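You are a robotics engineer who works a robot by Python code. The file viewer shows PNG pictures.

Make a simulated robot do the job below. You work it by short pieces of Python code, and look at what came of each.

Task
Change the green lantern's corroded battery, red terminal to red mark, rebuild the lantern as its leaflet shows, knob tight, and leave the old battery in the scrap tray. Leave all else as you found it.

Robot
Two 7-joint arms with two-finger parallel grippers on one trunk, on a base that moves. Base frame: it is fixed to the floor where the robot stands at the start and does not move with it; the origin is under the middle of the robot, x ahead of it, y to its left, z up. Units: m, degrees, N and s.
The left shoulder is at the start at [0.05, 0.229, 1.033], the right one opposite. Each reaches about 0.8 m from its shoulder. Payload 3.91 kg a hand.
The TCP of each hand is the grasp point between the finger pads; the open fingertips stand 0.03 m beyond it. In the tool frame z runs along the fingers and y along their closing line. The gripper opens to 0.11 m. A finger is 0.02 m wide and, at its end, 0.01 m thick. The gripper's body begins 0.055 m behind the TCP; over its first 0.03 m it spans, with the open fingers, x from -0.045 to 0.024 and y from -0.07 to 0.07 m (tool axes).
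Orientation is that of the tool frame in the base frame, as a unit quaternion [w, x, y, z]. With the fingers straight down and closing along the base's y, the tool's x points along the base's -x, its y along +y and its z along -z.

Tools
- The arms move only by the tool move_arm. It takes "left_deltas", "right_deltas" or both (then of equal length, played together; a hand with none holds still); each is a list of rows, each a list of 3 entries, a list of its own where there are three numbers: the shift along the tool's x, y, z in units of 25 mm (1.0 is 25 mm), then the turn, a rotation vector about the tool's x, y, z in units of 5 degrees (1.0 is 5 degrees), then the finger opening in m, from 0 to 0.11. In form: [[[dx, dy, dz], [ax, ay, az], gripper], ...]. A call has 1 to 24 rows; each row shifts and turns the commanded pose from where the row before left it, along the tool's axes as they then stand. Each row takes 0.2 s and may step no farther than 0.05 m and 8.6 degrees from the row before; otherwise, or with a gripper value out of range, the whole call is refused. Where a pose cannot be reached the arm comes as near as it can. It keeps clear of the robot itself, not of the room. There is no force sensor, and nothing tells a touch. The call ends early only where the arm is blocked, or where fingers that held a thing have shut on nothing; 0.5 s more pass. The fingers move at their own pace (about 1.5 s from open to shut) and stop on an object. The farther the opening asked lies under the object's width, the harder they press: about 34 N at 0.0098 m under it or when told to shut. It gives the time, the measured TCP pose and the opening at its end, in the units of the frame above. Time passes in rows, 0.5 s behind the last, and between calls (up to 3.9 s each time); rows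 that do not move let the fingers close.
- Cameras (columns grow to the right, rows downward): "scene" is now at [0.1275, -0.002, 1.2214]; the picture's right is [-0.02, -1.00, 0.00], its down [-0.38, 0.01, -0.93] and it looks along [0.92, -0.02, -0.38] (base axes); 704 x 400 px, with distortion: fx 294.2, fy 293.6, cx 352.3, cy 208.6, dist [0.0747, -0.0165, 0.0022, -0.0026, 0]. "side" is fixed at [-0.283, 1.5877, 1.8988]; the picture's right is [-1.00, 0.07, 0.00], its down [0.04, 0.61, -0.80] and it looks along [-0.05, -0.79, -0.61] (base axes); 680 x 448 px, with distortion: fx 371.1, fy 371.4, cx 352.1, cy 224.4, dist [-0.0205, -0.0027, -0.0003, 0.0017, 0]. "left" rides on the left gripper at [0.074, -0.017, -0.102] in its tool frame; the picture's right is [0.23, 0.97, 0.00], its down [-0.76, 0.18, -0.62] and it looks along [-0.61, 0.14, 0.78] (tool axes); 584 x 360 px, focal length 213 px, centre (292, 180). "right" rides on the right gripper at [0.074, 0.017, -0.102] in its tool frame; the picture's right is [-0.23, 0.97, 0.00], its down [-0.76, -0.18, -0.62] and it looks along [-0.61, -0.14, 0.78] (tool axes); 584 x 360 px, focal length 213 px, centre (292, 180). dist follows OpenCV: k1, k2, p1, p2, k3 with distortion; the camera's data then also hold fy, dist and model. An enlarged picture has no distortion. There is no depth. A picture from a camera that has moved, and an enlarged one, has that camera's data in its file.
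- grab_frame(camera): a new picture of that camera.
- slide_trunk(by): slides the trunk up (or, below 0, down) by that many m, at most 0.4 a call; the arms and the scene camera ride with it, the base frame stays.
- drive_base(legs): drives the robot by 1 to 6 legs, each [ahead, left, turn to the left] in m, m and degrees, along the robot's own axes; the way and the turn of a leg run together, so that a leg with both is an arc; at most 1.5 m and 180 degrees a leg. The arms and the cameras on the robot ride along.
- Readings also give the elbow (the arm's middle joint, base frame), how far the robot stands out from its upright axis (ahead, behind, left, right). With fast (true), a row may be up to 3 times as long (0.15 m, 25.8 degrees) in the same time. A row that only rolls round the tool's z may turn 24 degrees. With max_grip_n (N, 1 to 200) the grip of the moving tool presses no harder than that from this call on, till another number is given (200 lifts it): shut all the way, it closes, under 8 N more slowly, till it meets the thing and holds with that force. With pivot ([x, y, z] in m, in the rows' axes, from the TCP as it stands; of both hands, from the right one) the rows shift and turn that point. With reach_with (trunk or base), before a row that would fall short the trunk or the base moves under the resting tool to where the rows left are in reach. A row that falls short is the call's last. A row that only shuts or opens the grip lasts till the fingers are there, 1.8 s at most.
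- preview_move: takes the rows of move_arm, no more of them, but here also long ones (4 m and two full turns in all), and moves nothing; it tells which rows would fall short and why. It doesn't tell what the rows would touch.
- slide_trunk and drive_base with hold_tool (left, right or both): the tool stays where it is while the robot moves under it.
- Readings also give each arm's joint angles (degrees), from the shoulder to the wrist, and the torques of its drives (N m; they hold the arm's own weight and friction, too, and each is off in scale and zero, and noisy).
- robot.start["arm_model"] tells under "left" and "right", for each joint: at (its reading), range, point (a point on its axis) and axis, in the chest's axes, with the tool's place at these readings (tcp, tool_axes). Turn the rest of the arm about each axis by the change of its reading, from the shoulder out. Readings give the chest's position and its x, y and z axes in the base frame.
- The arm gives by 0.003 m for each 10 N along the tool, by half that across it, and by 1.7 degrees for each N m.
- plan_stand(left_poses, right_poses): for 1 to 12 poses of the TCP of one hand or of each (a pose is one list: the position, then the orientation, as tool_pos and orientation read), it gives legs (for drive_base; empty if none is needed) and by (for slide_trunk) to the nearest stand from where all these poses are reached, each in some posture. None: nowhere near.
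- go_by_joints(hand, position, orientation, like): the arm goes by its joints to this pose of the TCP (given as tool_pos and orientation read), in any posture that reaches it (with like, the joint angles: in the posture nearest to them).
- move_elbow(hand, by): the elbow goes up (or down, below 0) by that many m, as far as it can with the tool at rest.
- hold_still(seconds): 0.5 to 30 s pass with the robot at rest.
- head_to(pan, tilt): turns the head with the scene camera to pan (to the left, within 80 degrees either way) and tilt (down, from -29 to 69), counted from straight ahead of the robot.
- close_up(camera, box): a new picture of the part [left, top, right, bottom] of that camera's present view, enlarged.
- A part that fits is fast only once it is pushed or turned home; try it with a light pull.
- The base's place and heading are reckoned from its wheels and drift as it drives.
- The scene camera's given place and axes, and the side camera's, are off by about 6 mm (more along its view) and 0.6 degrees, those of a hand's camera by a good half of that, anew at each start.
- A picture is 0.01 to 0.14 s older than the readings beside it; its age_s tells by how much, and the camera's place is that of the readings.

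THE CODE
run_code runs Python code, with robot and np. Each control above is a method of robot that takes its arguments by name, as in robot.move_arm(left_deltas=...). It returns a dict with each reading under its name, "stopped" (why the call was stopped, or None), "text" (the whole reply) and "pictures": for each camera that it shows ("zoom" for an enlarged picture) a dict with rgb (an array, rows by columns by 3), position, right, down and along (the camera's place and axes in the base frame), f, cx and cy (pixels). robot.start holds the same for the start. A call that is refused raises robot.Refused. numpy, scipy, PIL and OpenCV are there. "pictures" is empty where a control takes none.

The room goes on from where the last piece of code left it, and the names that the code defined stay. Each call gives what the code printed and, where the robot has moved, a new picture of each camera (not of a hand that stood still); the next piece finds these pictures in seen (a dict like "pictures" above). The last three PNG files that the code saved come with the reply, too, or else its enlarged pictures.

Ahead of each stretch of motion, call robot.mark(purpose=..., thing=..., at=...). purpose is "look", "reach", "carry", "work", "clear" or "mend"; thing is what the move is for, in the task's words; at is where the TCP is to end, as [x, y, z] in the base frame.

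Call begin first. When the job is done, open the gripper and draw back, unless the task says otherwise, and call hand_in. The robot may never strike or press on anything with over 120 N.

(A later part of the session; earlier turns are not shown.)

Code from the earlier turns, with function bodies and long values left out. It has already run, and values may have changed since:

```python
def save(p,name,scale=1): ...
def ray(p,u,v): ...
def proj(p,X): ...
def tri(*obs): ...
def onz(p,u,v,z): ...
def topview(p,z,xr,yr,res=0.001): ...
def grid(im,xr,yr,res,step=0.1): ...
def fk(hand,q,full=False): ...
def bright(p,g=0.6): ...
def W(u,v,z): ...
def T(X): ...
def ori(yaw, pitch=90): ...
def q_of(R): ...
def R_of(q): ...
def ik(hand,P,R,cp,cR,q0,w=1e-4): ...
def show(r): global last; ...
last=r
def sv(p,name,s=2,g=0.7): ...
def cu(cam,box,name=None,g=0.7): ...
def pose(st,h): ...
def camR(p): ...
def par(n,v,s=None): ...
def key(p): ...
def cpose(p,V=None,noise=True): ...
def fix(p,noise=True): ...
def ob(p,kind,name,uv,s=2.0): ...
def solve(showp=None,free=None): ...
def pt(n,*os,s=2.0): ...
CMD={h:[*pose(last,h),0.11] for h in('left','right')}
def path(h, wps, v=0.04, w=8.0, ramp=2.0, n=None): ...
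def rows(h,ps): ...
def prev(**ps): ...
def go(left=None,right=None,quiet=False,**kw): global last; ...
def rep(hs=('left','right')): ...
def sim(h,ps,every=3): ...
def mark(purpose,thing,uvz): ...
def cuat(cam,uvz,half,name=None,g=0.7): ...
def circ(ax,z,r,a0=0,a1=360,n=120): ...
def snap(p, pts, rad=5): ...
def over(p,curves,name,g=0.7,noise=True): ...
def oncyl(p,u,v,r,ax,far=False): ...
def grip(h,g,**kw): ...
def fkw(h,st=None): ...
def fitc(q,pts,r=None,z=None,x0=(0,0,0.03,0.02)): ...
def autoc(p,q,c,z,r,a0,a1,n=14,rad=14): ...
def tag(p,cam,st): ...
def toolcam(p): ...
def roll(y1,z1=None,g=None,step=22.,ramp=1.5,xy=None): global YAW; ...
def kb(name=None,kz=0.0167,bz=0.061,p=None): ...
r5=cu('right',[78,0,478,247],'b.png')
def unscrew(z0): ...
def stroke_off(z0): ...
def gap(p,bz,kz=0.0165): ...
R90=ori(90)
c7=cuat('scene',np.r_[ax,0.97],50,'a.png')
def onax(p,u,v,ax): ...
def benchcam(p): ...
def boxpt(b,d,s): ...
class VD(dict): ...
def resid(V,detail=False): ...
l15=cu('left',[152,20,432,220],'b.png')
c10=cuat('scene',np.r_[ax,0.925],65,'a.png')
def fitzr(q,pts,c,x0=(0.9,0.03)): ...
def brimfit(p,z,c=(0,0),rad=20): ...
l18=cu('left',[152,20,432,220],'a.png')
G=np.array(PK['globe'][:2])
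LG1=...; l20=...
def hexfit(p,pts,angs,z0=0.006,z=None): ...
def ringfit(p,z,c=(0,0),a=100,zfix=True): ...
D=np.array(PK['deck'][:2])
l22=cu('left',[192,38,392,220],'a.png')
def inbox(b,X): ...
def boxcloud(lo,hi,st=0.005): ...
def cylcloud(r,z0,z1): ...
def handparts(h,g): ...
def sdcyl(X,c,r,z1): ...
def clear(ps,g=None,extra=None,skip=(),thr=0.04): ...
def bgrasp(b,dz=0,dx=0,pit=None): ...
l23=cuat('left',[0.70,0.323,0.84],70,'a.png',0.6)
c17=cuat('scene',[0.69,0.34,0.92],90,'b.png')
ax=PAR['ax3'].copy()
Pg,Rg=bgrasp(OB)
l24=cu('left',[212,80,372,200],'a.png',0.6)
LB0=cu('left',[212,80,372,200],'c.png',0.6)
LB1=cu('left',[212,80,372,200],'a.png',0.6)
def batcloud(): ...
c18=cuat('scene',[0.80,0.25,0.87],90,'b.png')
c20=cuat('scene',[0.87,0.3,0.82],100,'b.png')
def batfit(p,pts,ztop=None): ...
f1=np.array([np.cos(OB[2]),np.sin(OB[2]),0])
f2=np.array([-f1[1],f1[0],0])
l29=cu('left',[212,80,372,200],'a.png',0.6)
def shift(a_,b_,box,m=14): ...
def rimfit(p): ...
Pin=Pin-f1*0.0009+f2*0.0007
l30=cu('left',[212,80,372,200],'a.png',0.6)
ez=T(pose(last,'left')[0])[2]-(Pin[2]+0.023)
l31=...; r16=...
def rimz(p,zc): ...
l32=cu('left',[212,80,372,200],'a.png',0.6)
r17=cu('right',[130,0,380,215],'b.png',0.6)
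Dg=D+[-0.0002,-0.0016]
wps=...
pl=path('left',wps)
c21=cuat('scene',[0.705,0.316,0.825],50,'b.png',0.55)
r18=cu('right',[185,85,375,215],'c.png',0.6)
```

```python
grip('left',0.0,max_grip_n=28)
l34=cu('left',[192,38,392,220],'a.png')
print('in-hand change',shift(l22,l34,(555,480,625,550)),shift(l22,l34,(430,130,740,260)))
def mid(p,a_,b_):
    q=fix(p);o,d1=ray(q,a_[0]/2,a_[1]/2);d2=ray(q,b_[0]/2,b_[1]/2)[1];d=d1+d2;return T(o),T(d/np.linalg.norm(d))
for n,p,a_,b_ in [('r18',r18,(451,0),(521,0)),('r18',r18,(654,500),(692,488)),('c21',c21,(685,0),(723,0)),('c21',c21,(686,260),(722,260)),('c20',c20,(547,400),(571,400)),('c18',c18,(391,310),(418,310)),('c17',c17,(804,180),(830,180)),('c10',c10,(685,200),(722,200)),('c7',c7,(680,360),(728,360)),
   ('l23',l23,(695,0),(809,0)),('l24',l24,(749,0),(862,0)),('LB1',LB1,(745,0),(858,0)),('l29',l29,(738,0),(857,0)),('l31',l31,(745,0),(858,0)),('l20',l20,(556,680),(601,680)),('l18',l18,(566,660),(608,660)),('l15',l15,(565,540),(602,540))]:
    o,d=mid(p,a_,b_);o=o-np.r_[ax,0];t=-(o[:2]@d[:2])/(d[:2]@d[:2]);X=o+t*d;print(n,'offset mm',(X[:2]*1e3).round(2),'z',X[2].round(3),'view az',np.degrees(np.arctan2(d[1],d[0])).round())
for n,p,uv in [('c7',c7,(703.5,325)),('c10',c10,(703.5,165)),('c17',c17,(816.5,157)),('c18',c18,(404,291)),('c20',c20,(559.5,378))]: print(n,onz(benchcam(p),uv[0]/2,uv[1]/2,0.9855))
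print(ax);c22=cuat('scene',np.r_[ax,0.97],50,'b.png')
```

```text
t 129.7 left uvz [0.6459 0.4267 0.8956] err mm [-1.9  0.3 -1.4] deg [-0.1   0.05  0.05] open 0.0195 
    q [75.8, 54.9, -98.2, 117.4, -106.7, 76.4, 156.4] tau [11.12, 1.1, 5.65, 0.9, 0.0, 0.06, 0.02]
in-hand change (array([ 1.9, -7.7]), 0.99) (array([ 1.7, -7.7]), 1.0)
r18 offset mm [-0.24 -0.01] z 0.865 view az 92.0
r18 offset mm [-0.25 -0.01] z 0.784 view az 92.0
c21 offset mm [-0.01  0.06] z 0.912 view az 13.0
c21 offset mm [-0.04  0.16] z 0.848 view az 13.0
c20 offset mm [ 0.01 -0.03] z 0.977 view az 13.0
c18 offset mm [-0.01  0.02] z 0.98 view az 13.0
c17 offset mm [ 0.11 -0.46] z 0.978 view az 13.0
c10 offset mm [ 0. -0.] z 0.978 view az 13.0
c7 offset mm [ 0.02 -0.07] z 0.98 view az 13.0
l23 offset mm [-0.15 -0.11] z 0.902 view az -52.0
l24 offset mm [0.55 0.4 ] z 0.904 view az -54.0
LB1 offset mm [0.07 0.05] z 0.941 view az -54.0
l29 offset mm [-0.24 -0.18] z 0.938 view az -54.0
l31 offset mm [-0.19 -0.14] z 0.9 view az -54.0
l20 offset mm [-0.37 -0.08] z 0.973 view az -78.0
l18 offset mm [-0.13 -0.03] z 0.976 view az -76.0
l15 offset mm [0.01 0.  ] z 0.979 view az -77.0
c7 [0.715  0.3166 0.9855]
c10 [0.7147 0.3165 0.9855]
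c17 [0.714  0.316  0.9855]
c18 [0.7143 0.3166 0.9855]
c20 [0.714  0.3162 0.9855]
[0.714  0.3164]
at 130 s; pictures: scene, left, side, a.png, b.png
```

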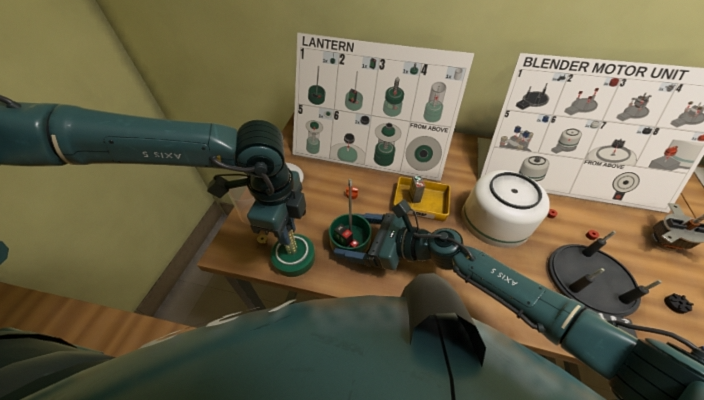

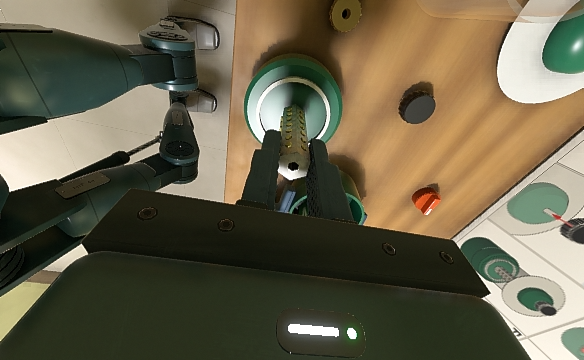

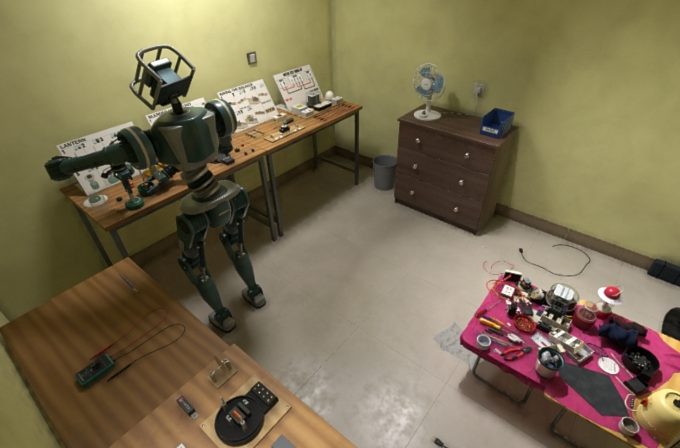

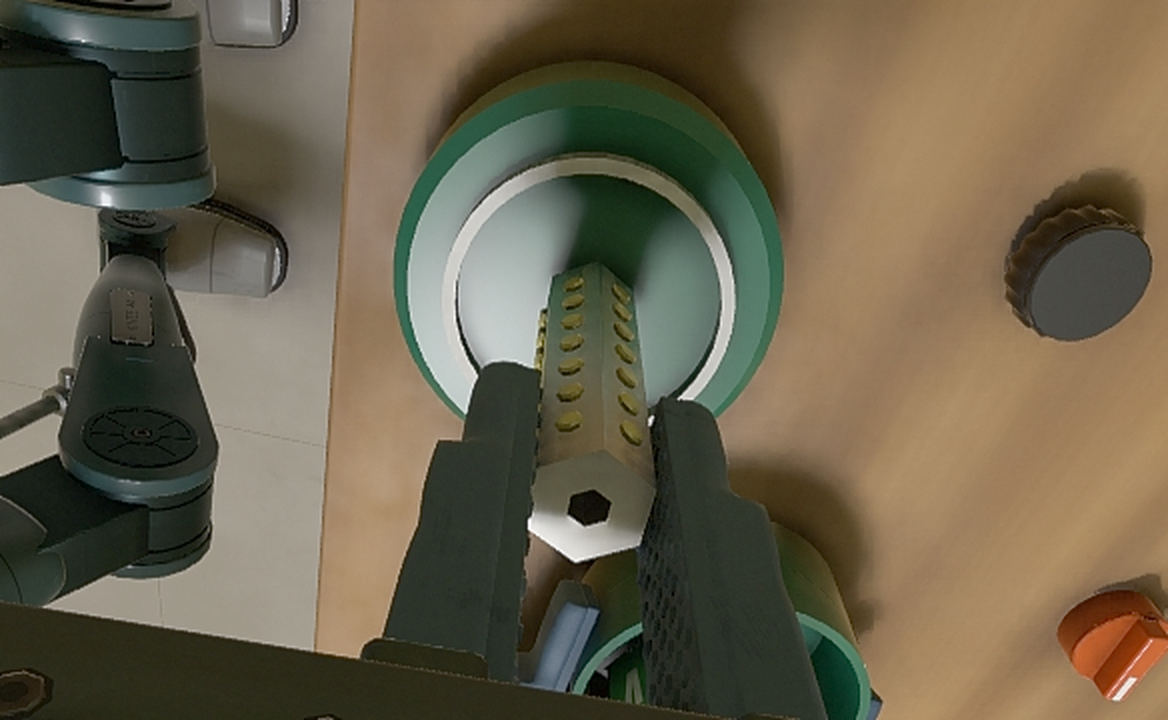

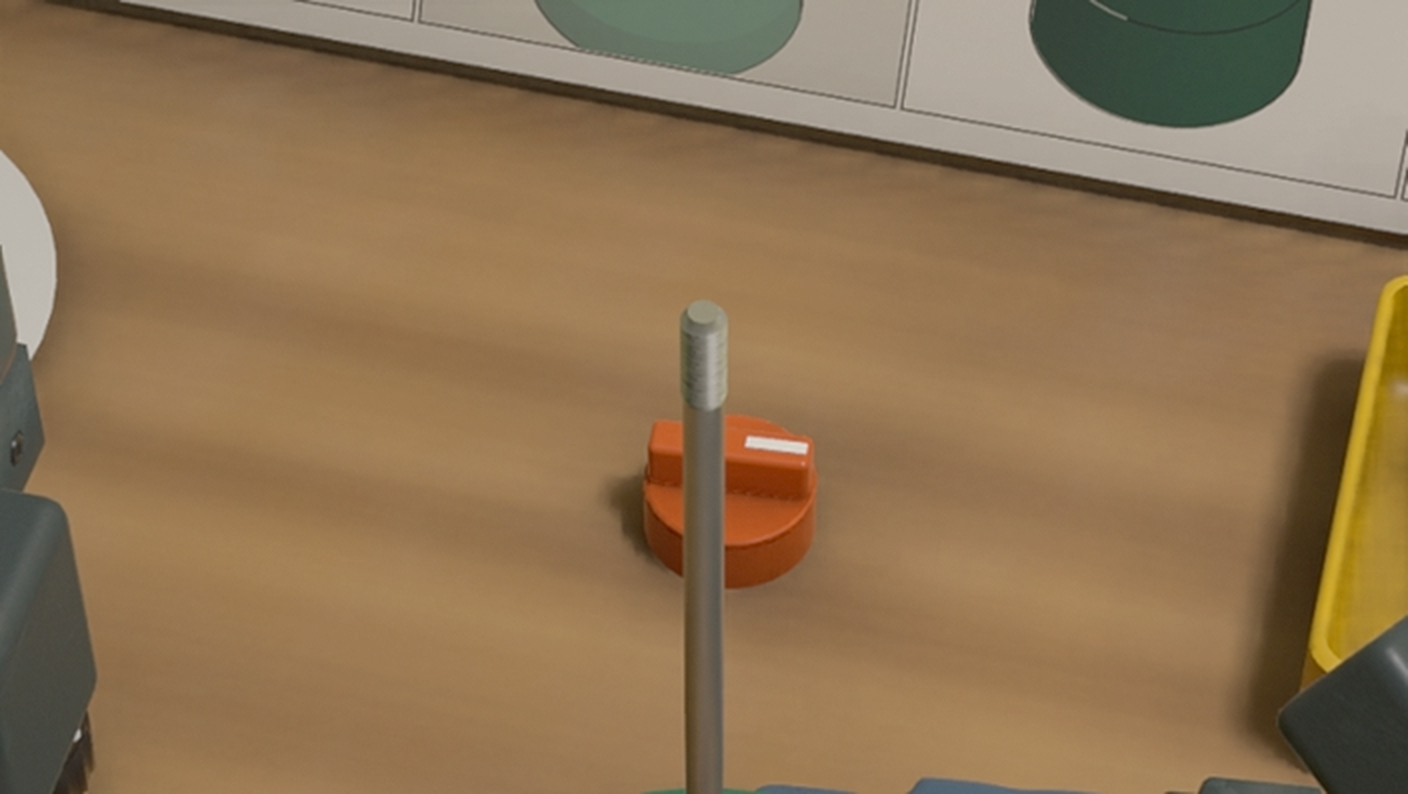

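```python
hx_=hexfit(l34,[(603,449),(654,487),(640,545),(576,562),(527,527)],[0,60,120,180,-120],z=0.0055)
def circfit(p,q,c,z,r,arcs,rad=10,mode='z',lab=''):
    bp=np.concatenate([autoc(p,q,c,z,r,a_,b_,max(4,int(abs(b_-a_)/7)),rad) for a_,b_ in arcs]);bp=bp[(bp[:,1]>10)&(bp[:,1]<p['rgb'].shape[0]*2-10)]
    for _ in range(5):
        b,s_=fitc(q,bp,x0=(*c,z,r),**({'z':z} if mode=='z' else {'r':r} if mode=='r' else {'z':z,'r':r}));e=np.array([abs(np.linalg.norm(onz(q,u/2,v/2,b[2])[:2]-b[:2])-b[3]) for u,v in bp]);bp=bp[e<max(1.7*s_,0.00015)]
    print(lab,(b*1e3).round(2),s_,len(bp));return b
circfit(l34,toolcam(l34),(0,0),0.0915,0.0459,[(45,125),(-120,-45)],lab='shoulder in tool')
dk=circfit(l34,toolcam(l34),(0,0),0.1165,0.0459,[(-50,50)],lab='skirt in tool')
mark('carry','LED deck',np.r_[ax,0.942])
axd=ax-np.array([hx_[1],hx_[0]])*0.5
pl=path('left',[(np.r_[Dg,0.92],None,None,0,0.016),(np.r_[Dg,1.14],None,None,0.045),(np.r_[axd,1.14],None,None,0.025),(np.r_[axd,1.108],None,None,0,0.012)],v=0.036)
clear(pl,g=0.02,extra={'deck':cylcloud(0.046,0.087,0.117)},skip=('tower','deck'))
go(left=pl)
l35=cu('left',[242,25,342,87],'a.png')
c23=cuat('scene',np.r_[ax,0.985],70,'b.png')
l36=cu('left',[192,38,392,220],'c.png');print('in-hand change',shift(l34,l36,(555,480,625,550)),shift(l34,l36,(430,130,740,260)))
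```

```text
hex [-0.39 -0.03  6.  ] -3.0 1.07
shoulder in tool [-0.29  0.06 91.5  45.86] 4e-05 17
skirt in tool [ -0.71   0.13 116.5   46.24] 3e-05 13
{('rod', 'deck'): (0.037, 10)}
t 133.3 left uvz [0.7151 0.3182 1.1076] err mm [ 1.1  1.6 -0.4] deg [-0.06  0.15  0.16] open 0.0195 
    q [98.5, 32.2, -85.5, 99.7, -81.2, 97.6, 159.7] tau [14.3, -0.69, 6.58, -1.58, -0.02, 0.02, 0.0]
in-hand change (array([ 0.3, -0.1]), 0.97) (array([0.1, 0.1]), 0.98)
at 133 s; pictures: scene, left, side, a.png, b.png, c.png
```

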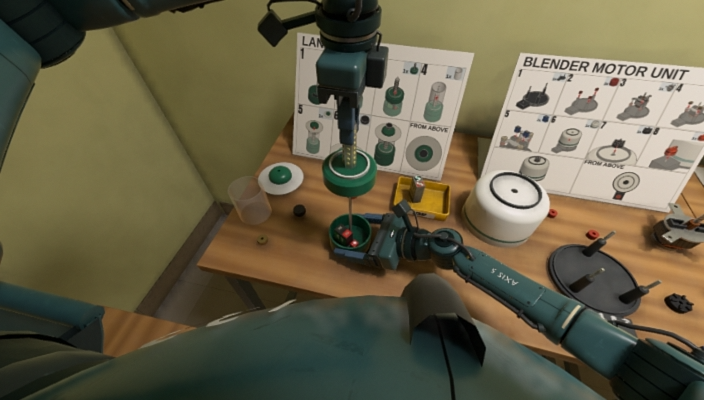

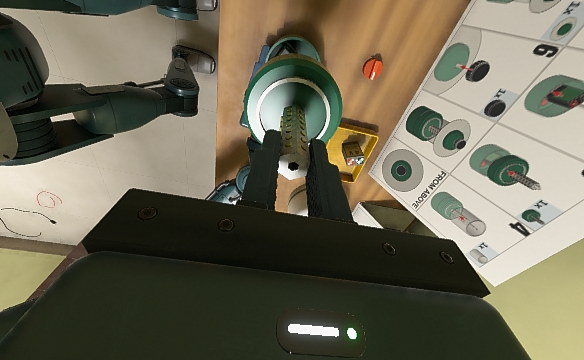

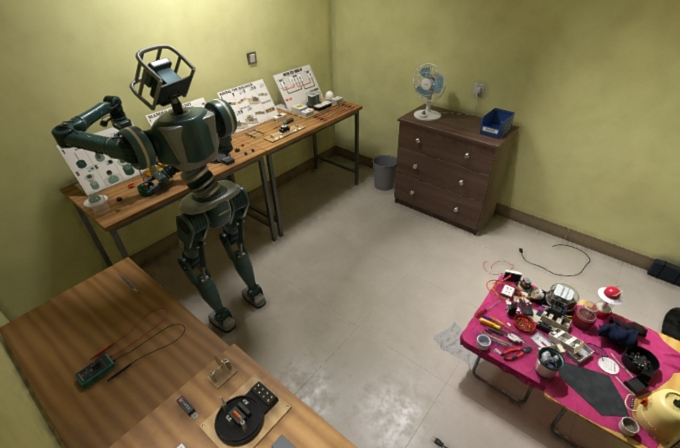

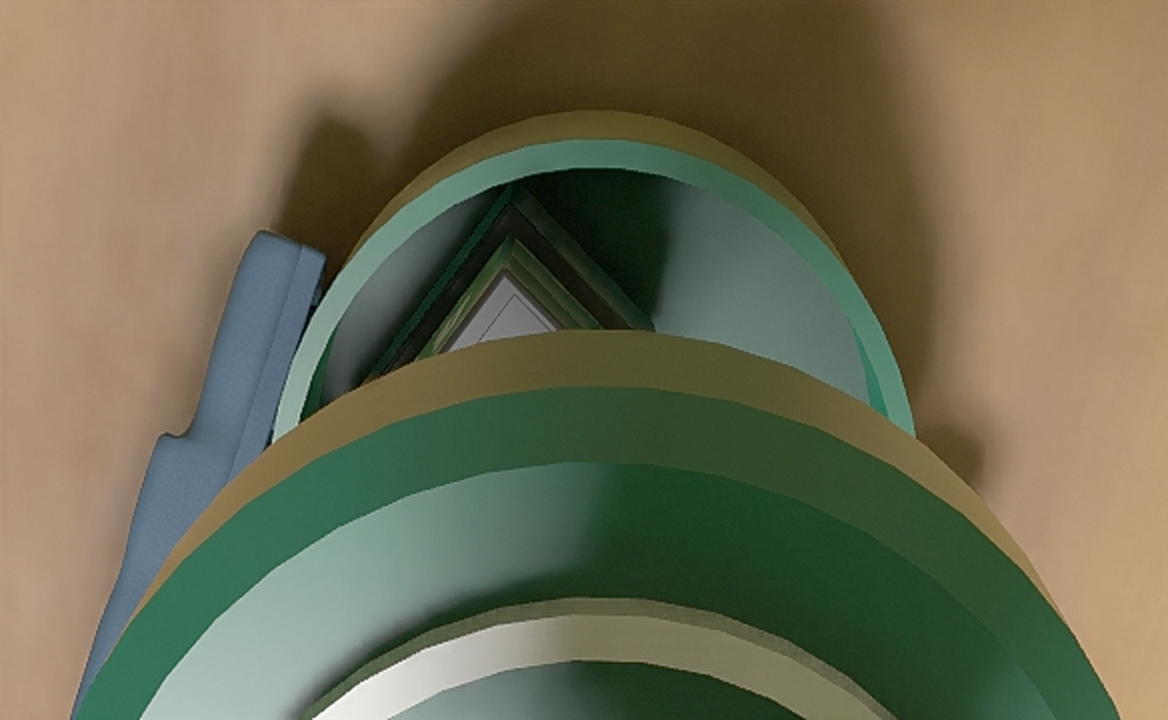

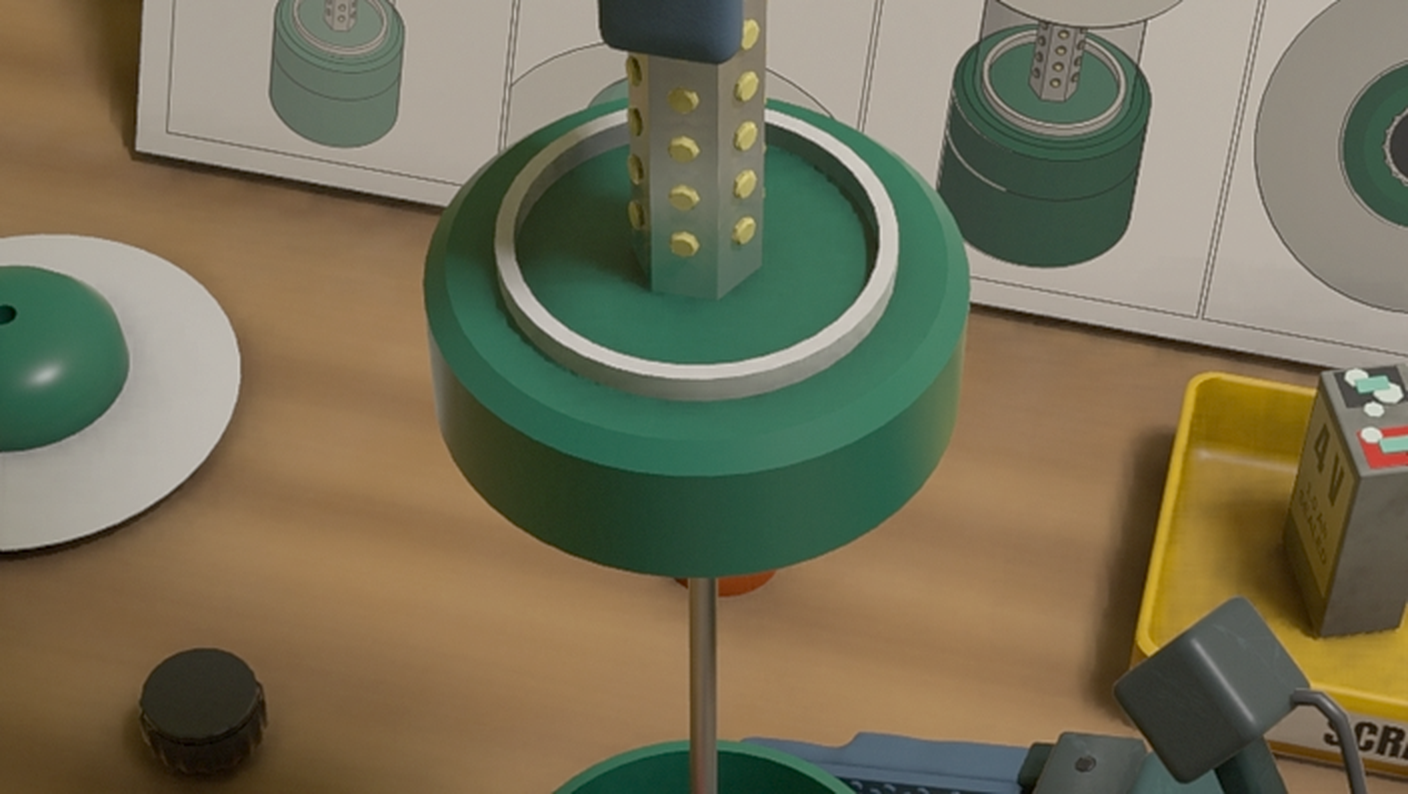

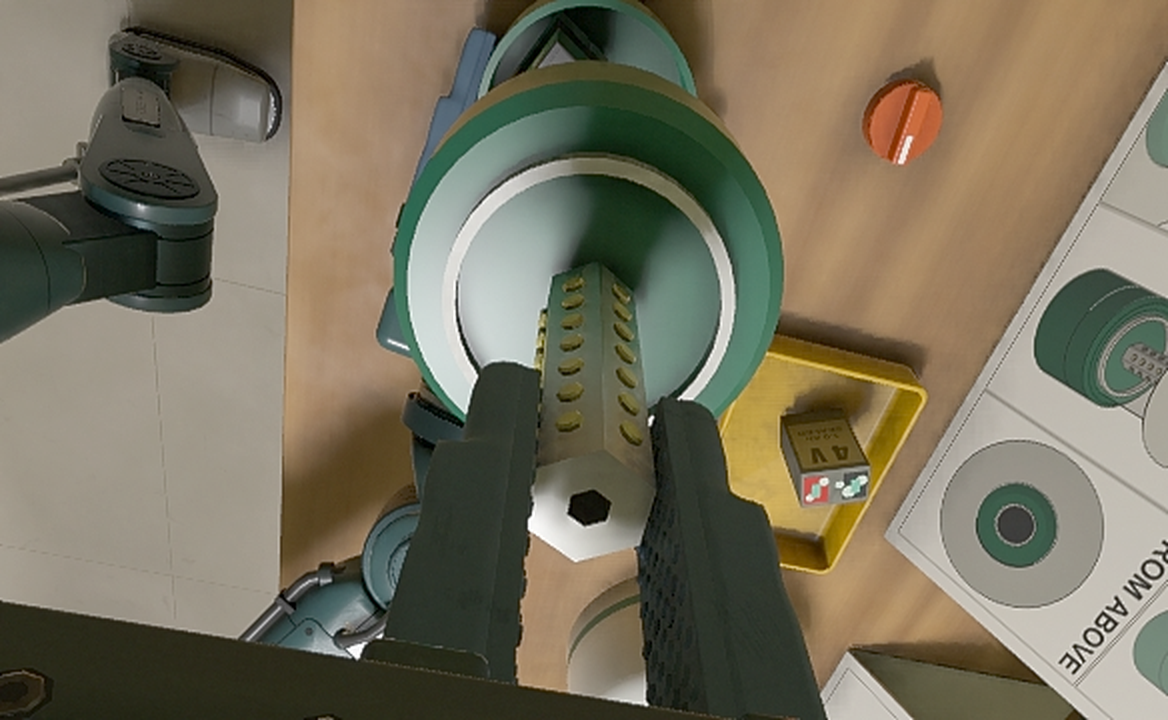

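```python
Pb=T(l35['pose','left'][0]);print('blend pose',Pb,'cmd',T(CMD['left'][0]),T(l35['pose','left'][1][:,2]))
rb=circfit(l35,toolcam(l35),(-0.001,0),Pb[2]-0.8251,0.0461,[(-85,85)],rad=12,lab='base rim in tool')
rb2=circfit(l35,toolcam(l35),(-0.001,0),Pb[2]-0.8251,0.0431,[(-85,85)],rad=12,lab='inner rim in tool')
q=benchcam(c23)
circfit(c23,q,ax+[0,0.001],Pb[2]-0.1165,0.0461,[(125,260)],rad=12,lab='skirt bench')
circfit(c23,q,ax+[0,0.001],Pb[2]-0.1165,0.0461,[(125,260)],rad=12,mode='r',lab='skirt bench r')
circfit(c23,q,ax+[0,0.001],Pb[2]-0.083,0.0335,[(45,120),(265,340)],rad=10,lab='ring bench')
for p,a_,b_ in [(c23,(689,600),(717,600)),(c23,(424,285),(970,285))]:
    o,d=mid(p,a_,b_);o=o-np.r_[ax,0];t=-(o[:2]@d[:2])/(d[:2]@d[:2]);X=o+t*d;print((X[:2]*1e3).round(2),X[2])
over(l35,[(np.c_[rb[0]+rb[3]*np.cos(np.linspace(0,6.28,120)),rb[1]+rb[3]*np.sin(np.linspace(0,6.28,120)),np.full(120,rb[2])])@l35['pose','left'][1].T+l35['pose','left'][0]],'a.png',noise=False)
```

```text
blend pose [0.715  0.3183 1.1074] cmd [0.714  0.3166 1.108 ] [-0.0024 -0.0015 -1.    ]
base rim in tool [ -1.7    0.36 282.34  46.17] 3e-05 19
inner rim in tool [ -1.67   0.34 282.34  43.04] 3e-05 20
skirt bench [714.79 317.54 990.94  46.02] 1e-05 19
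skirt bench r [715.41 317.69 990.28  46.1 ] 1e-05 19
ring bench [ 711.56  316.76 1024.44   33.33] 0.00042 10
[-0.01  0.04] 0.9310465567621884
[-0.21  0.86] 1.014183366706084
at 133 s; pictures: a.png
```

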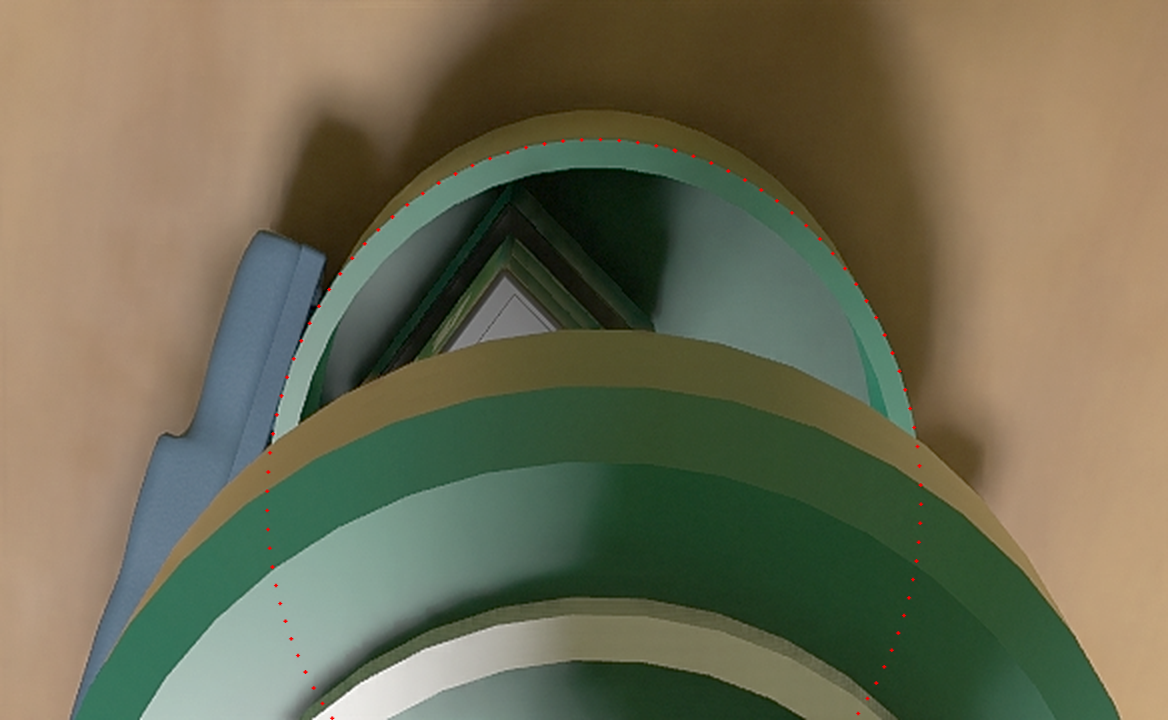

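```python
axd=axd+[-0.0004,-0.0012]
mark('work','LED deck',np.r_[axd,0.942])
go(left=[(W(*axd,z),R90,0.0) for z in (1.104,1.096,1.088,1.083)])
l37=cu('left',[242,25,342,87]);Pb=T(l37['pose','left'][0]);print(Pb)
rb=circfit(l37,toolcam(l37),(-0.0005,0),Pb[2]-0.8251,0.0461,[(-75,75)],rad=12,lab='base rim in tool')
c24=cuat('scene',np.r_[ax,0.985],70,'b.png');sk=circfit(c24,benchcam(c24),ax,Pb[2]-0.1165,0.0461,[(125,260)],rad=12,lab='skirt bench')
if abs(rb[0]+0.0003)<0.0009 and abs(rb[1]-0.0004)<0.0009:
    go(left=[(W(*axd,z),R90,0.0) for z in (1.080,1.077,1.074,1.071)])
    l38=cu('left',[192,38,392,220],'c.png');print('in-hand change',shift(l34,l38,(555,480,625,550)),shift(l34,l38,(430,130,740,260)));rep(['right'])
```

```text
t 134.4 left uvz [0.714  0.3162 1.083 ] err mm [0.4 0.8 0. ] deg [-0.06  0.15  0.16] open 0.0195 
    q [96.1, 32.4, -86.9, 100.8, -83.6, 95.2, 160.2] tau [14.52, 0.18, 6.66, -0.84, -0.06, 0.02, 0.05]
[0.7137 0.3164 1.0822]
base rim in tool [  0.16   0.96 257.09  46.17] 3e-05 17
skirt bench [713.85 315.67 965.69  45.98] 3e-05 19
t 135.5 left uvz [0.7135 0.3163 1.07  ] err mm [-0.1  0.9 -1. ] deg [-0.06  0.15  0.05] open 0.0195 
    q [95.0, 32.6, -87.5, 101.3, -84.7, 94.2, 160.3] tau [14.59, -0.61, 6.61, -0.82, -0.07, 0.0, 0.04]
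in-hand change (array([0.3, 0.1]), 0.98) (array([0.1, 0.1]), 0.98)
t 135.5 right uvz [0.7112 0.3001 0.8137] err mm [-1.1 -0.1 -0.5] deg [-0.09  0.16  0.12] open 0.0914 
    q [37.6, 17.8, -72.8, 72.1, -59.4, 26.8, -86.3] tau [11.95, -2.33, 4.2, 5.33, 0.39, 0.03, -0.02]
at 136 s; pictures: scene, left, side, b.png, c.png
```

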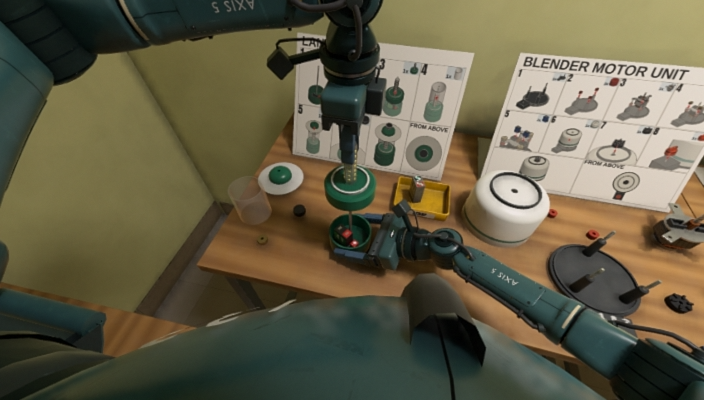

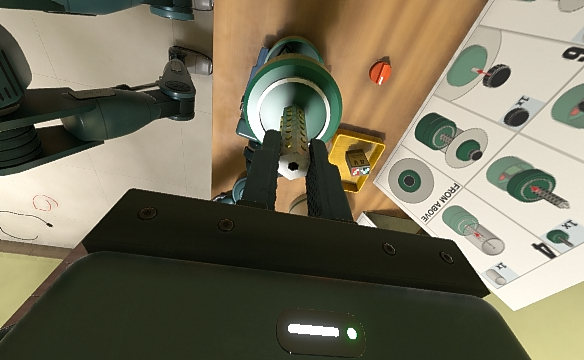

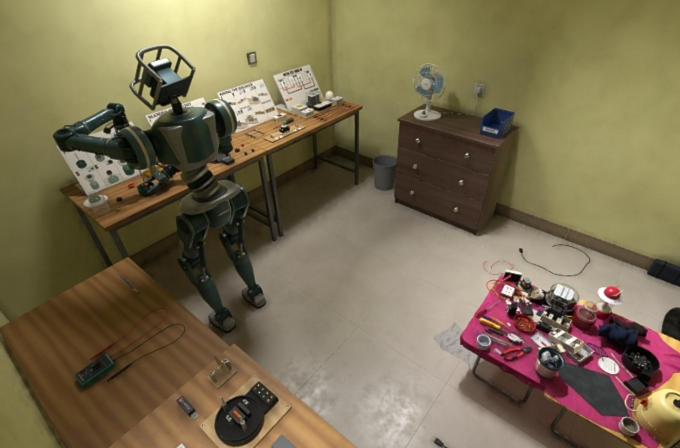

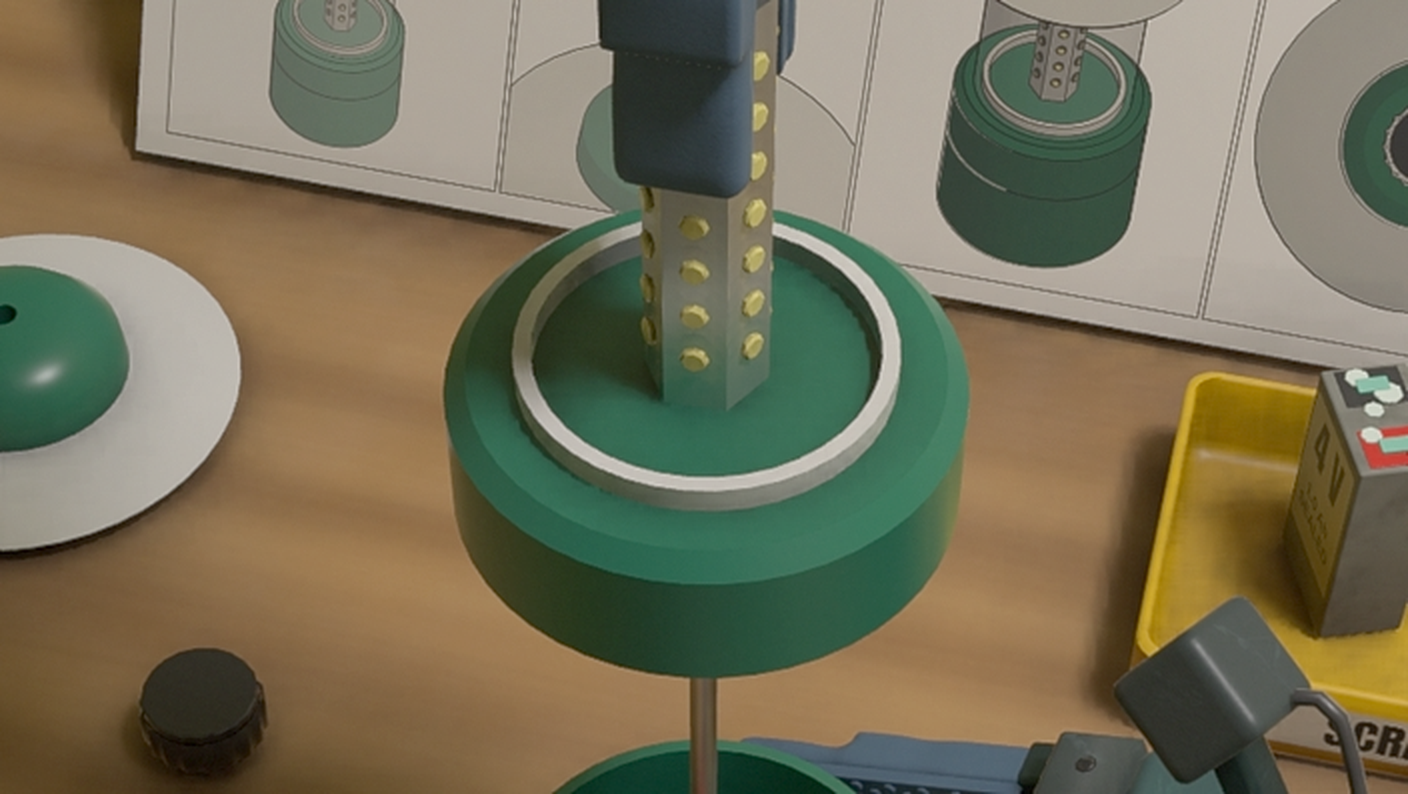

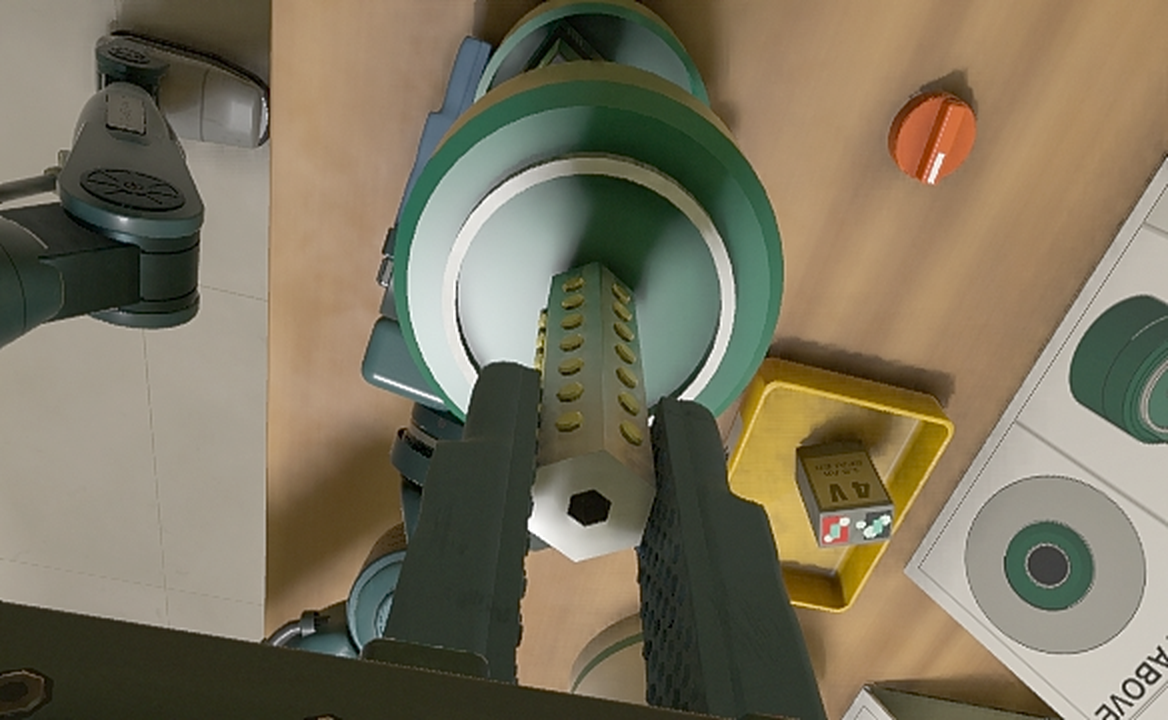

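```python
axd=axd+[0.0003,0.0004]
go(left=path('left',[(np.r_[axd,0.955],None,None,0,0.017),(np.r_[axd,0.9385],None,None,0,0.006)]))
l39=cu('left',[192,38,392,220],'a.png');print('in-hand change',shift(l34,l39,(430,130,740,260)));rep(['right'])
r19=cu('right',[78,0,478,247],'b.png');print('deck vs start',shift(r5,r19,(330,440,830,560)))
s13=cu('side',[120,160,170,200],'c.png')
```

```text
t 138.1 left uvz [0.7141 0.316  0.9417] err mm [0.2 0.2 3.2] deg [-0.1   0.05  0.05] open 0.0195 
    q [83.0, 32.0, -95.8, 100.0, -97.5, 81.6, 160.0] tau [11.24, 0.09, 4.51, -0.56, -0.15, 0.04, -0.07]
in-hand change (array([0.1, 0.1]), 0.98)
t 138.1 right uvz [0.7112 0.3001 0.8137] err mm [-1.1 -0.1 -0.5] deg [-0.06  0.22  0.03] open 0.0911 
    q [37.5, 17.6, -72.7, 71.7, -59.3, 27.0, -86.6] tau [11.49, -3.03, 4.62, 5.5, 0.53, 0.39, -0.27]
deck vs start (array([-1.1,  3.5]), 0.97)
at 138 s; pictures: scene, left, side, a.png, b.png, c.png
```

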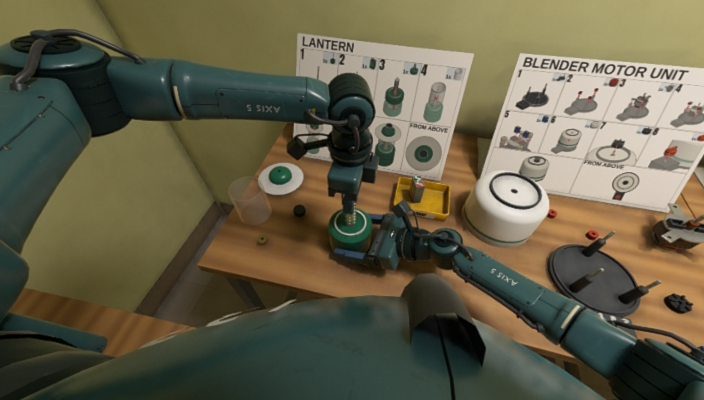

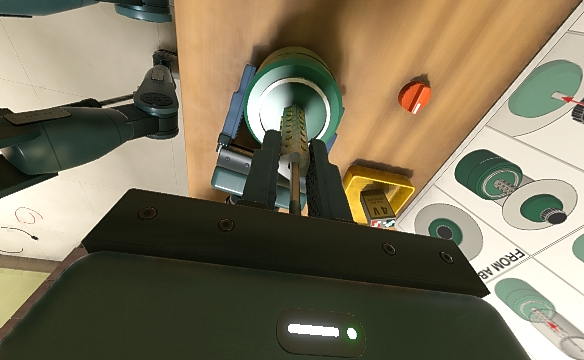

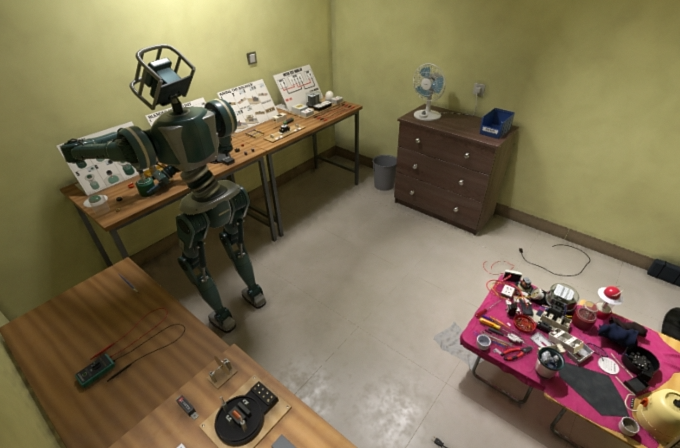

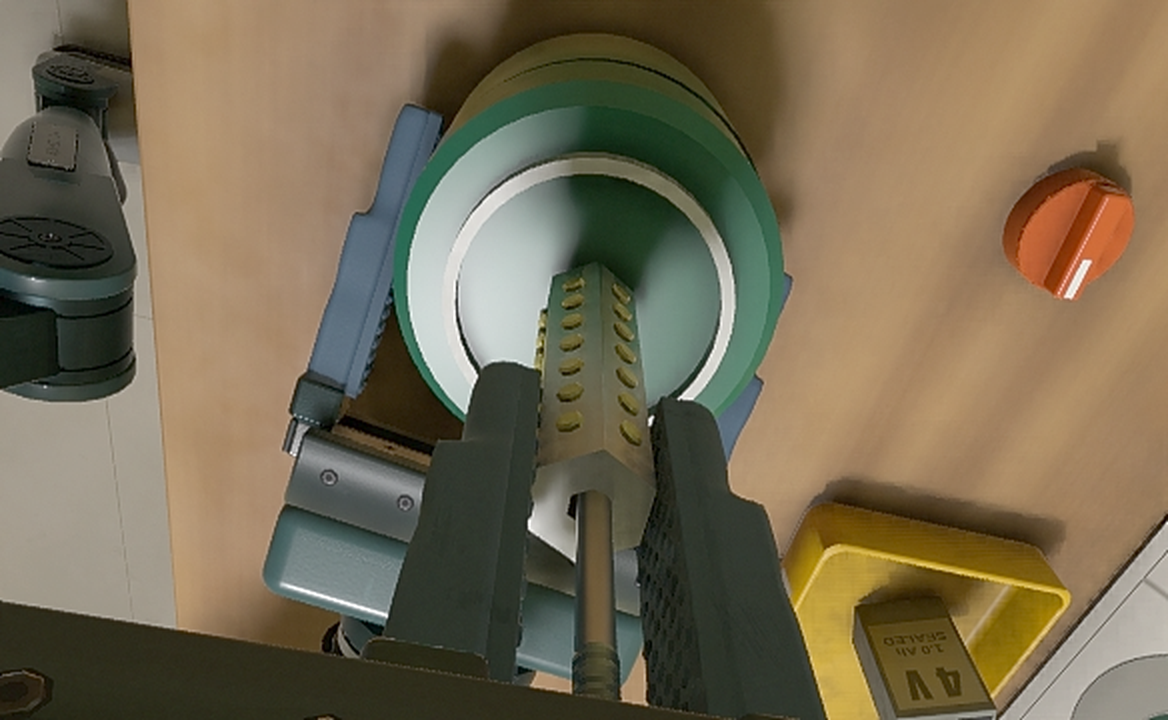

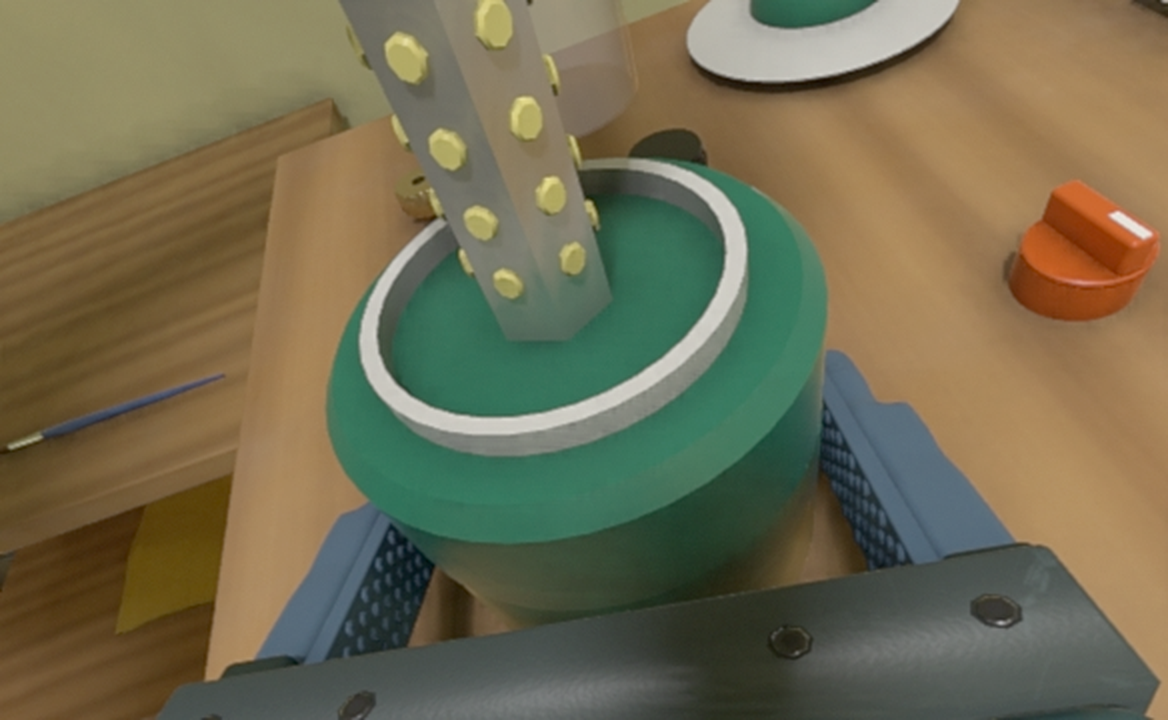

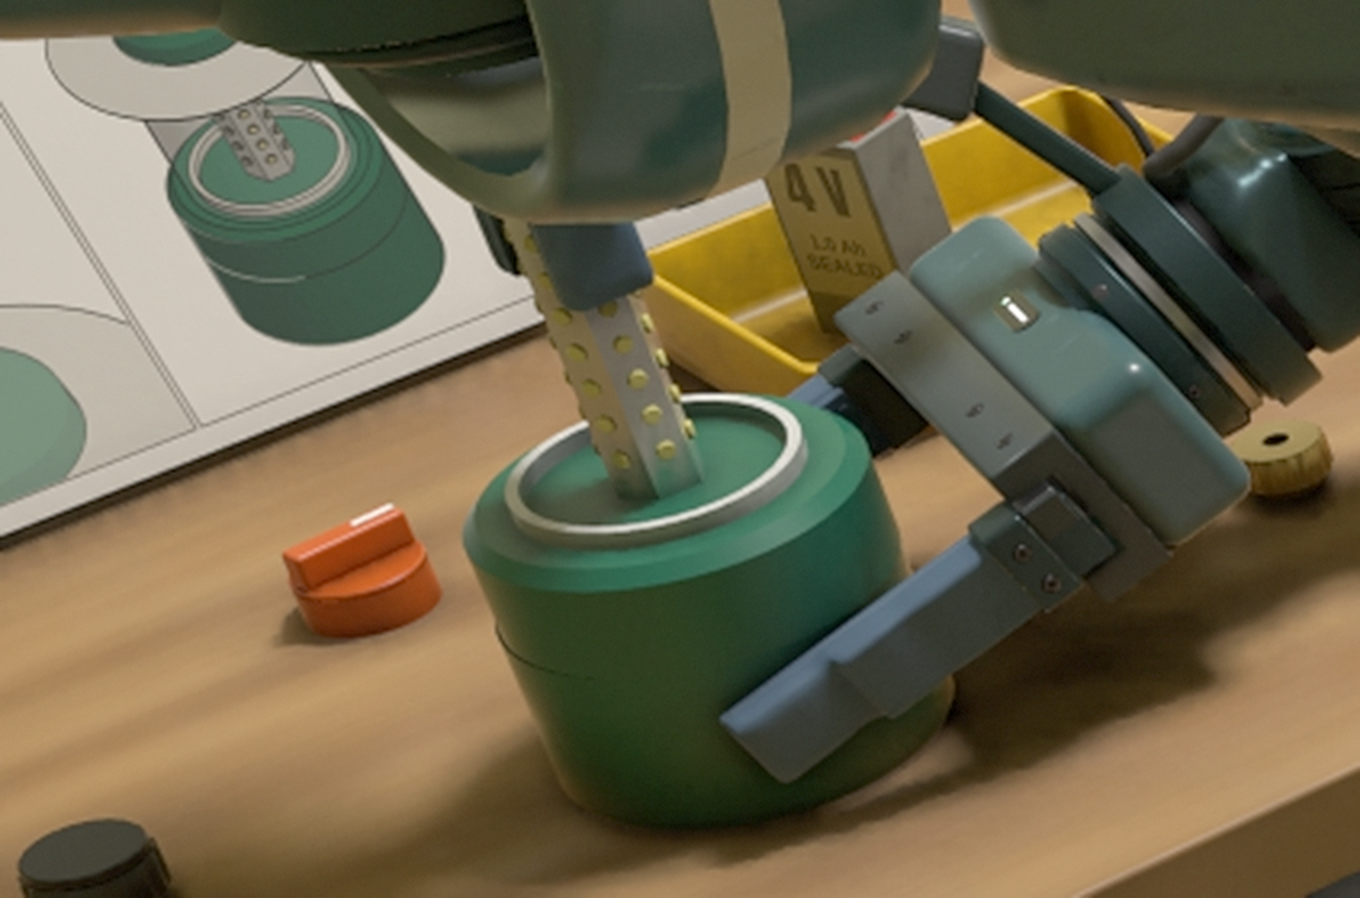

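```python
axd=axd+[0.0006,0.0007]
mark('clear','LED deck',np.r_[axd,1.0])
go(left=[(W(*axd,0.9418),R90,0.0),(W(*axd,0.9420),R90,0.0),(W(*axd,0.9420),R90,0.042)])
l40=cu('left',[192,38,392,220],'c.png')
Gg=G+[0.0007,0.001]
mark('reach','globe',np.r_[Gg,0.8735])
pl=path('left',[(np.r_[axd,1.03],None,0.07,0.04,0.03),(np.r_[Gg,0.99],None,0.094,0.06),(np.r_[Gg,0.8735],None,None,0,0.022)])
go(left=pl)
l41=cu('left',[152,20,432,220],'a.png');print(shift(LG1,l41,(360,300,800,460)),shift(LG1,l41,(440,160,740,280)))
r20=cu('right',[78,0,478,247],'b.png');print('deck vs start',shift(r5,r20,(330,440,830,560)))
```

```text
t 139.2 left uvz [0.7132 0.3177 0.9424] err mm [-1.3  1.2  0.4] deg [-0.21  0.09  0.05] open 0.0415 
    q [83.0, 32.3, -95.8, 100.2, -97.5, 81.6, 160.0] tau [14.32, -0.69, 6.35, -0.19, 0.0, 0.1, 0.03]
t 143.1 left uvz [0.7408 0.5594 0.8736] err mm [-1.9  0.4  0.1] deg [ 0.1  -0.05 -0.2 ] open 0.0946 
    q [76.1, 58.9, -97.9, 89.5, -97.5, 70.3, 123.5] tau [12.08, 1.26, 6.2, -0.37, -0.05, 0.04, 0.07]
(array([0.9, 0.5]), 0.97) (array([0.1, 1.7]), 0.97)
deck vs start (array([-1.1, -0.3]), 0.97)
at 143 s; pictures: scene, left, side, c.png, a.png, b.png
```

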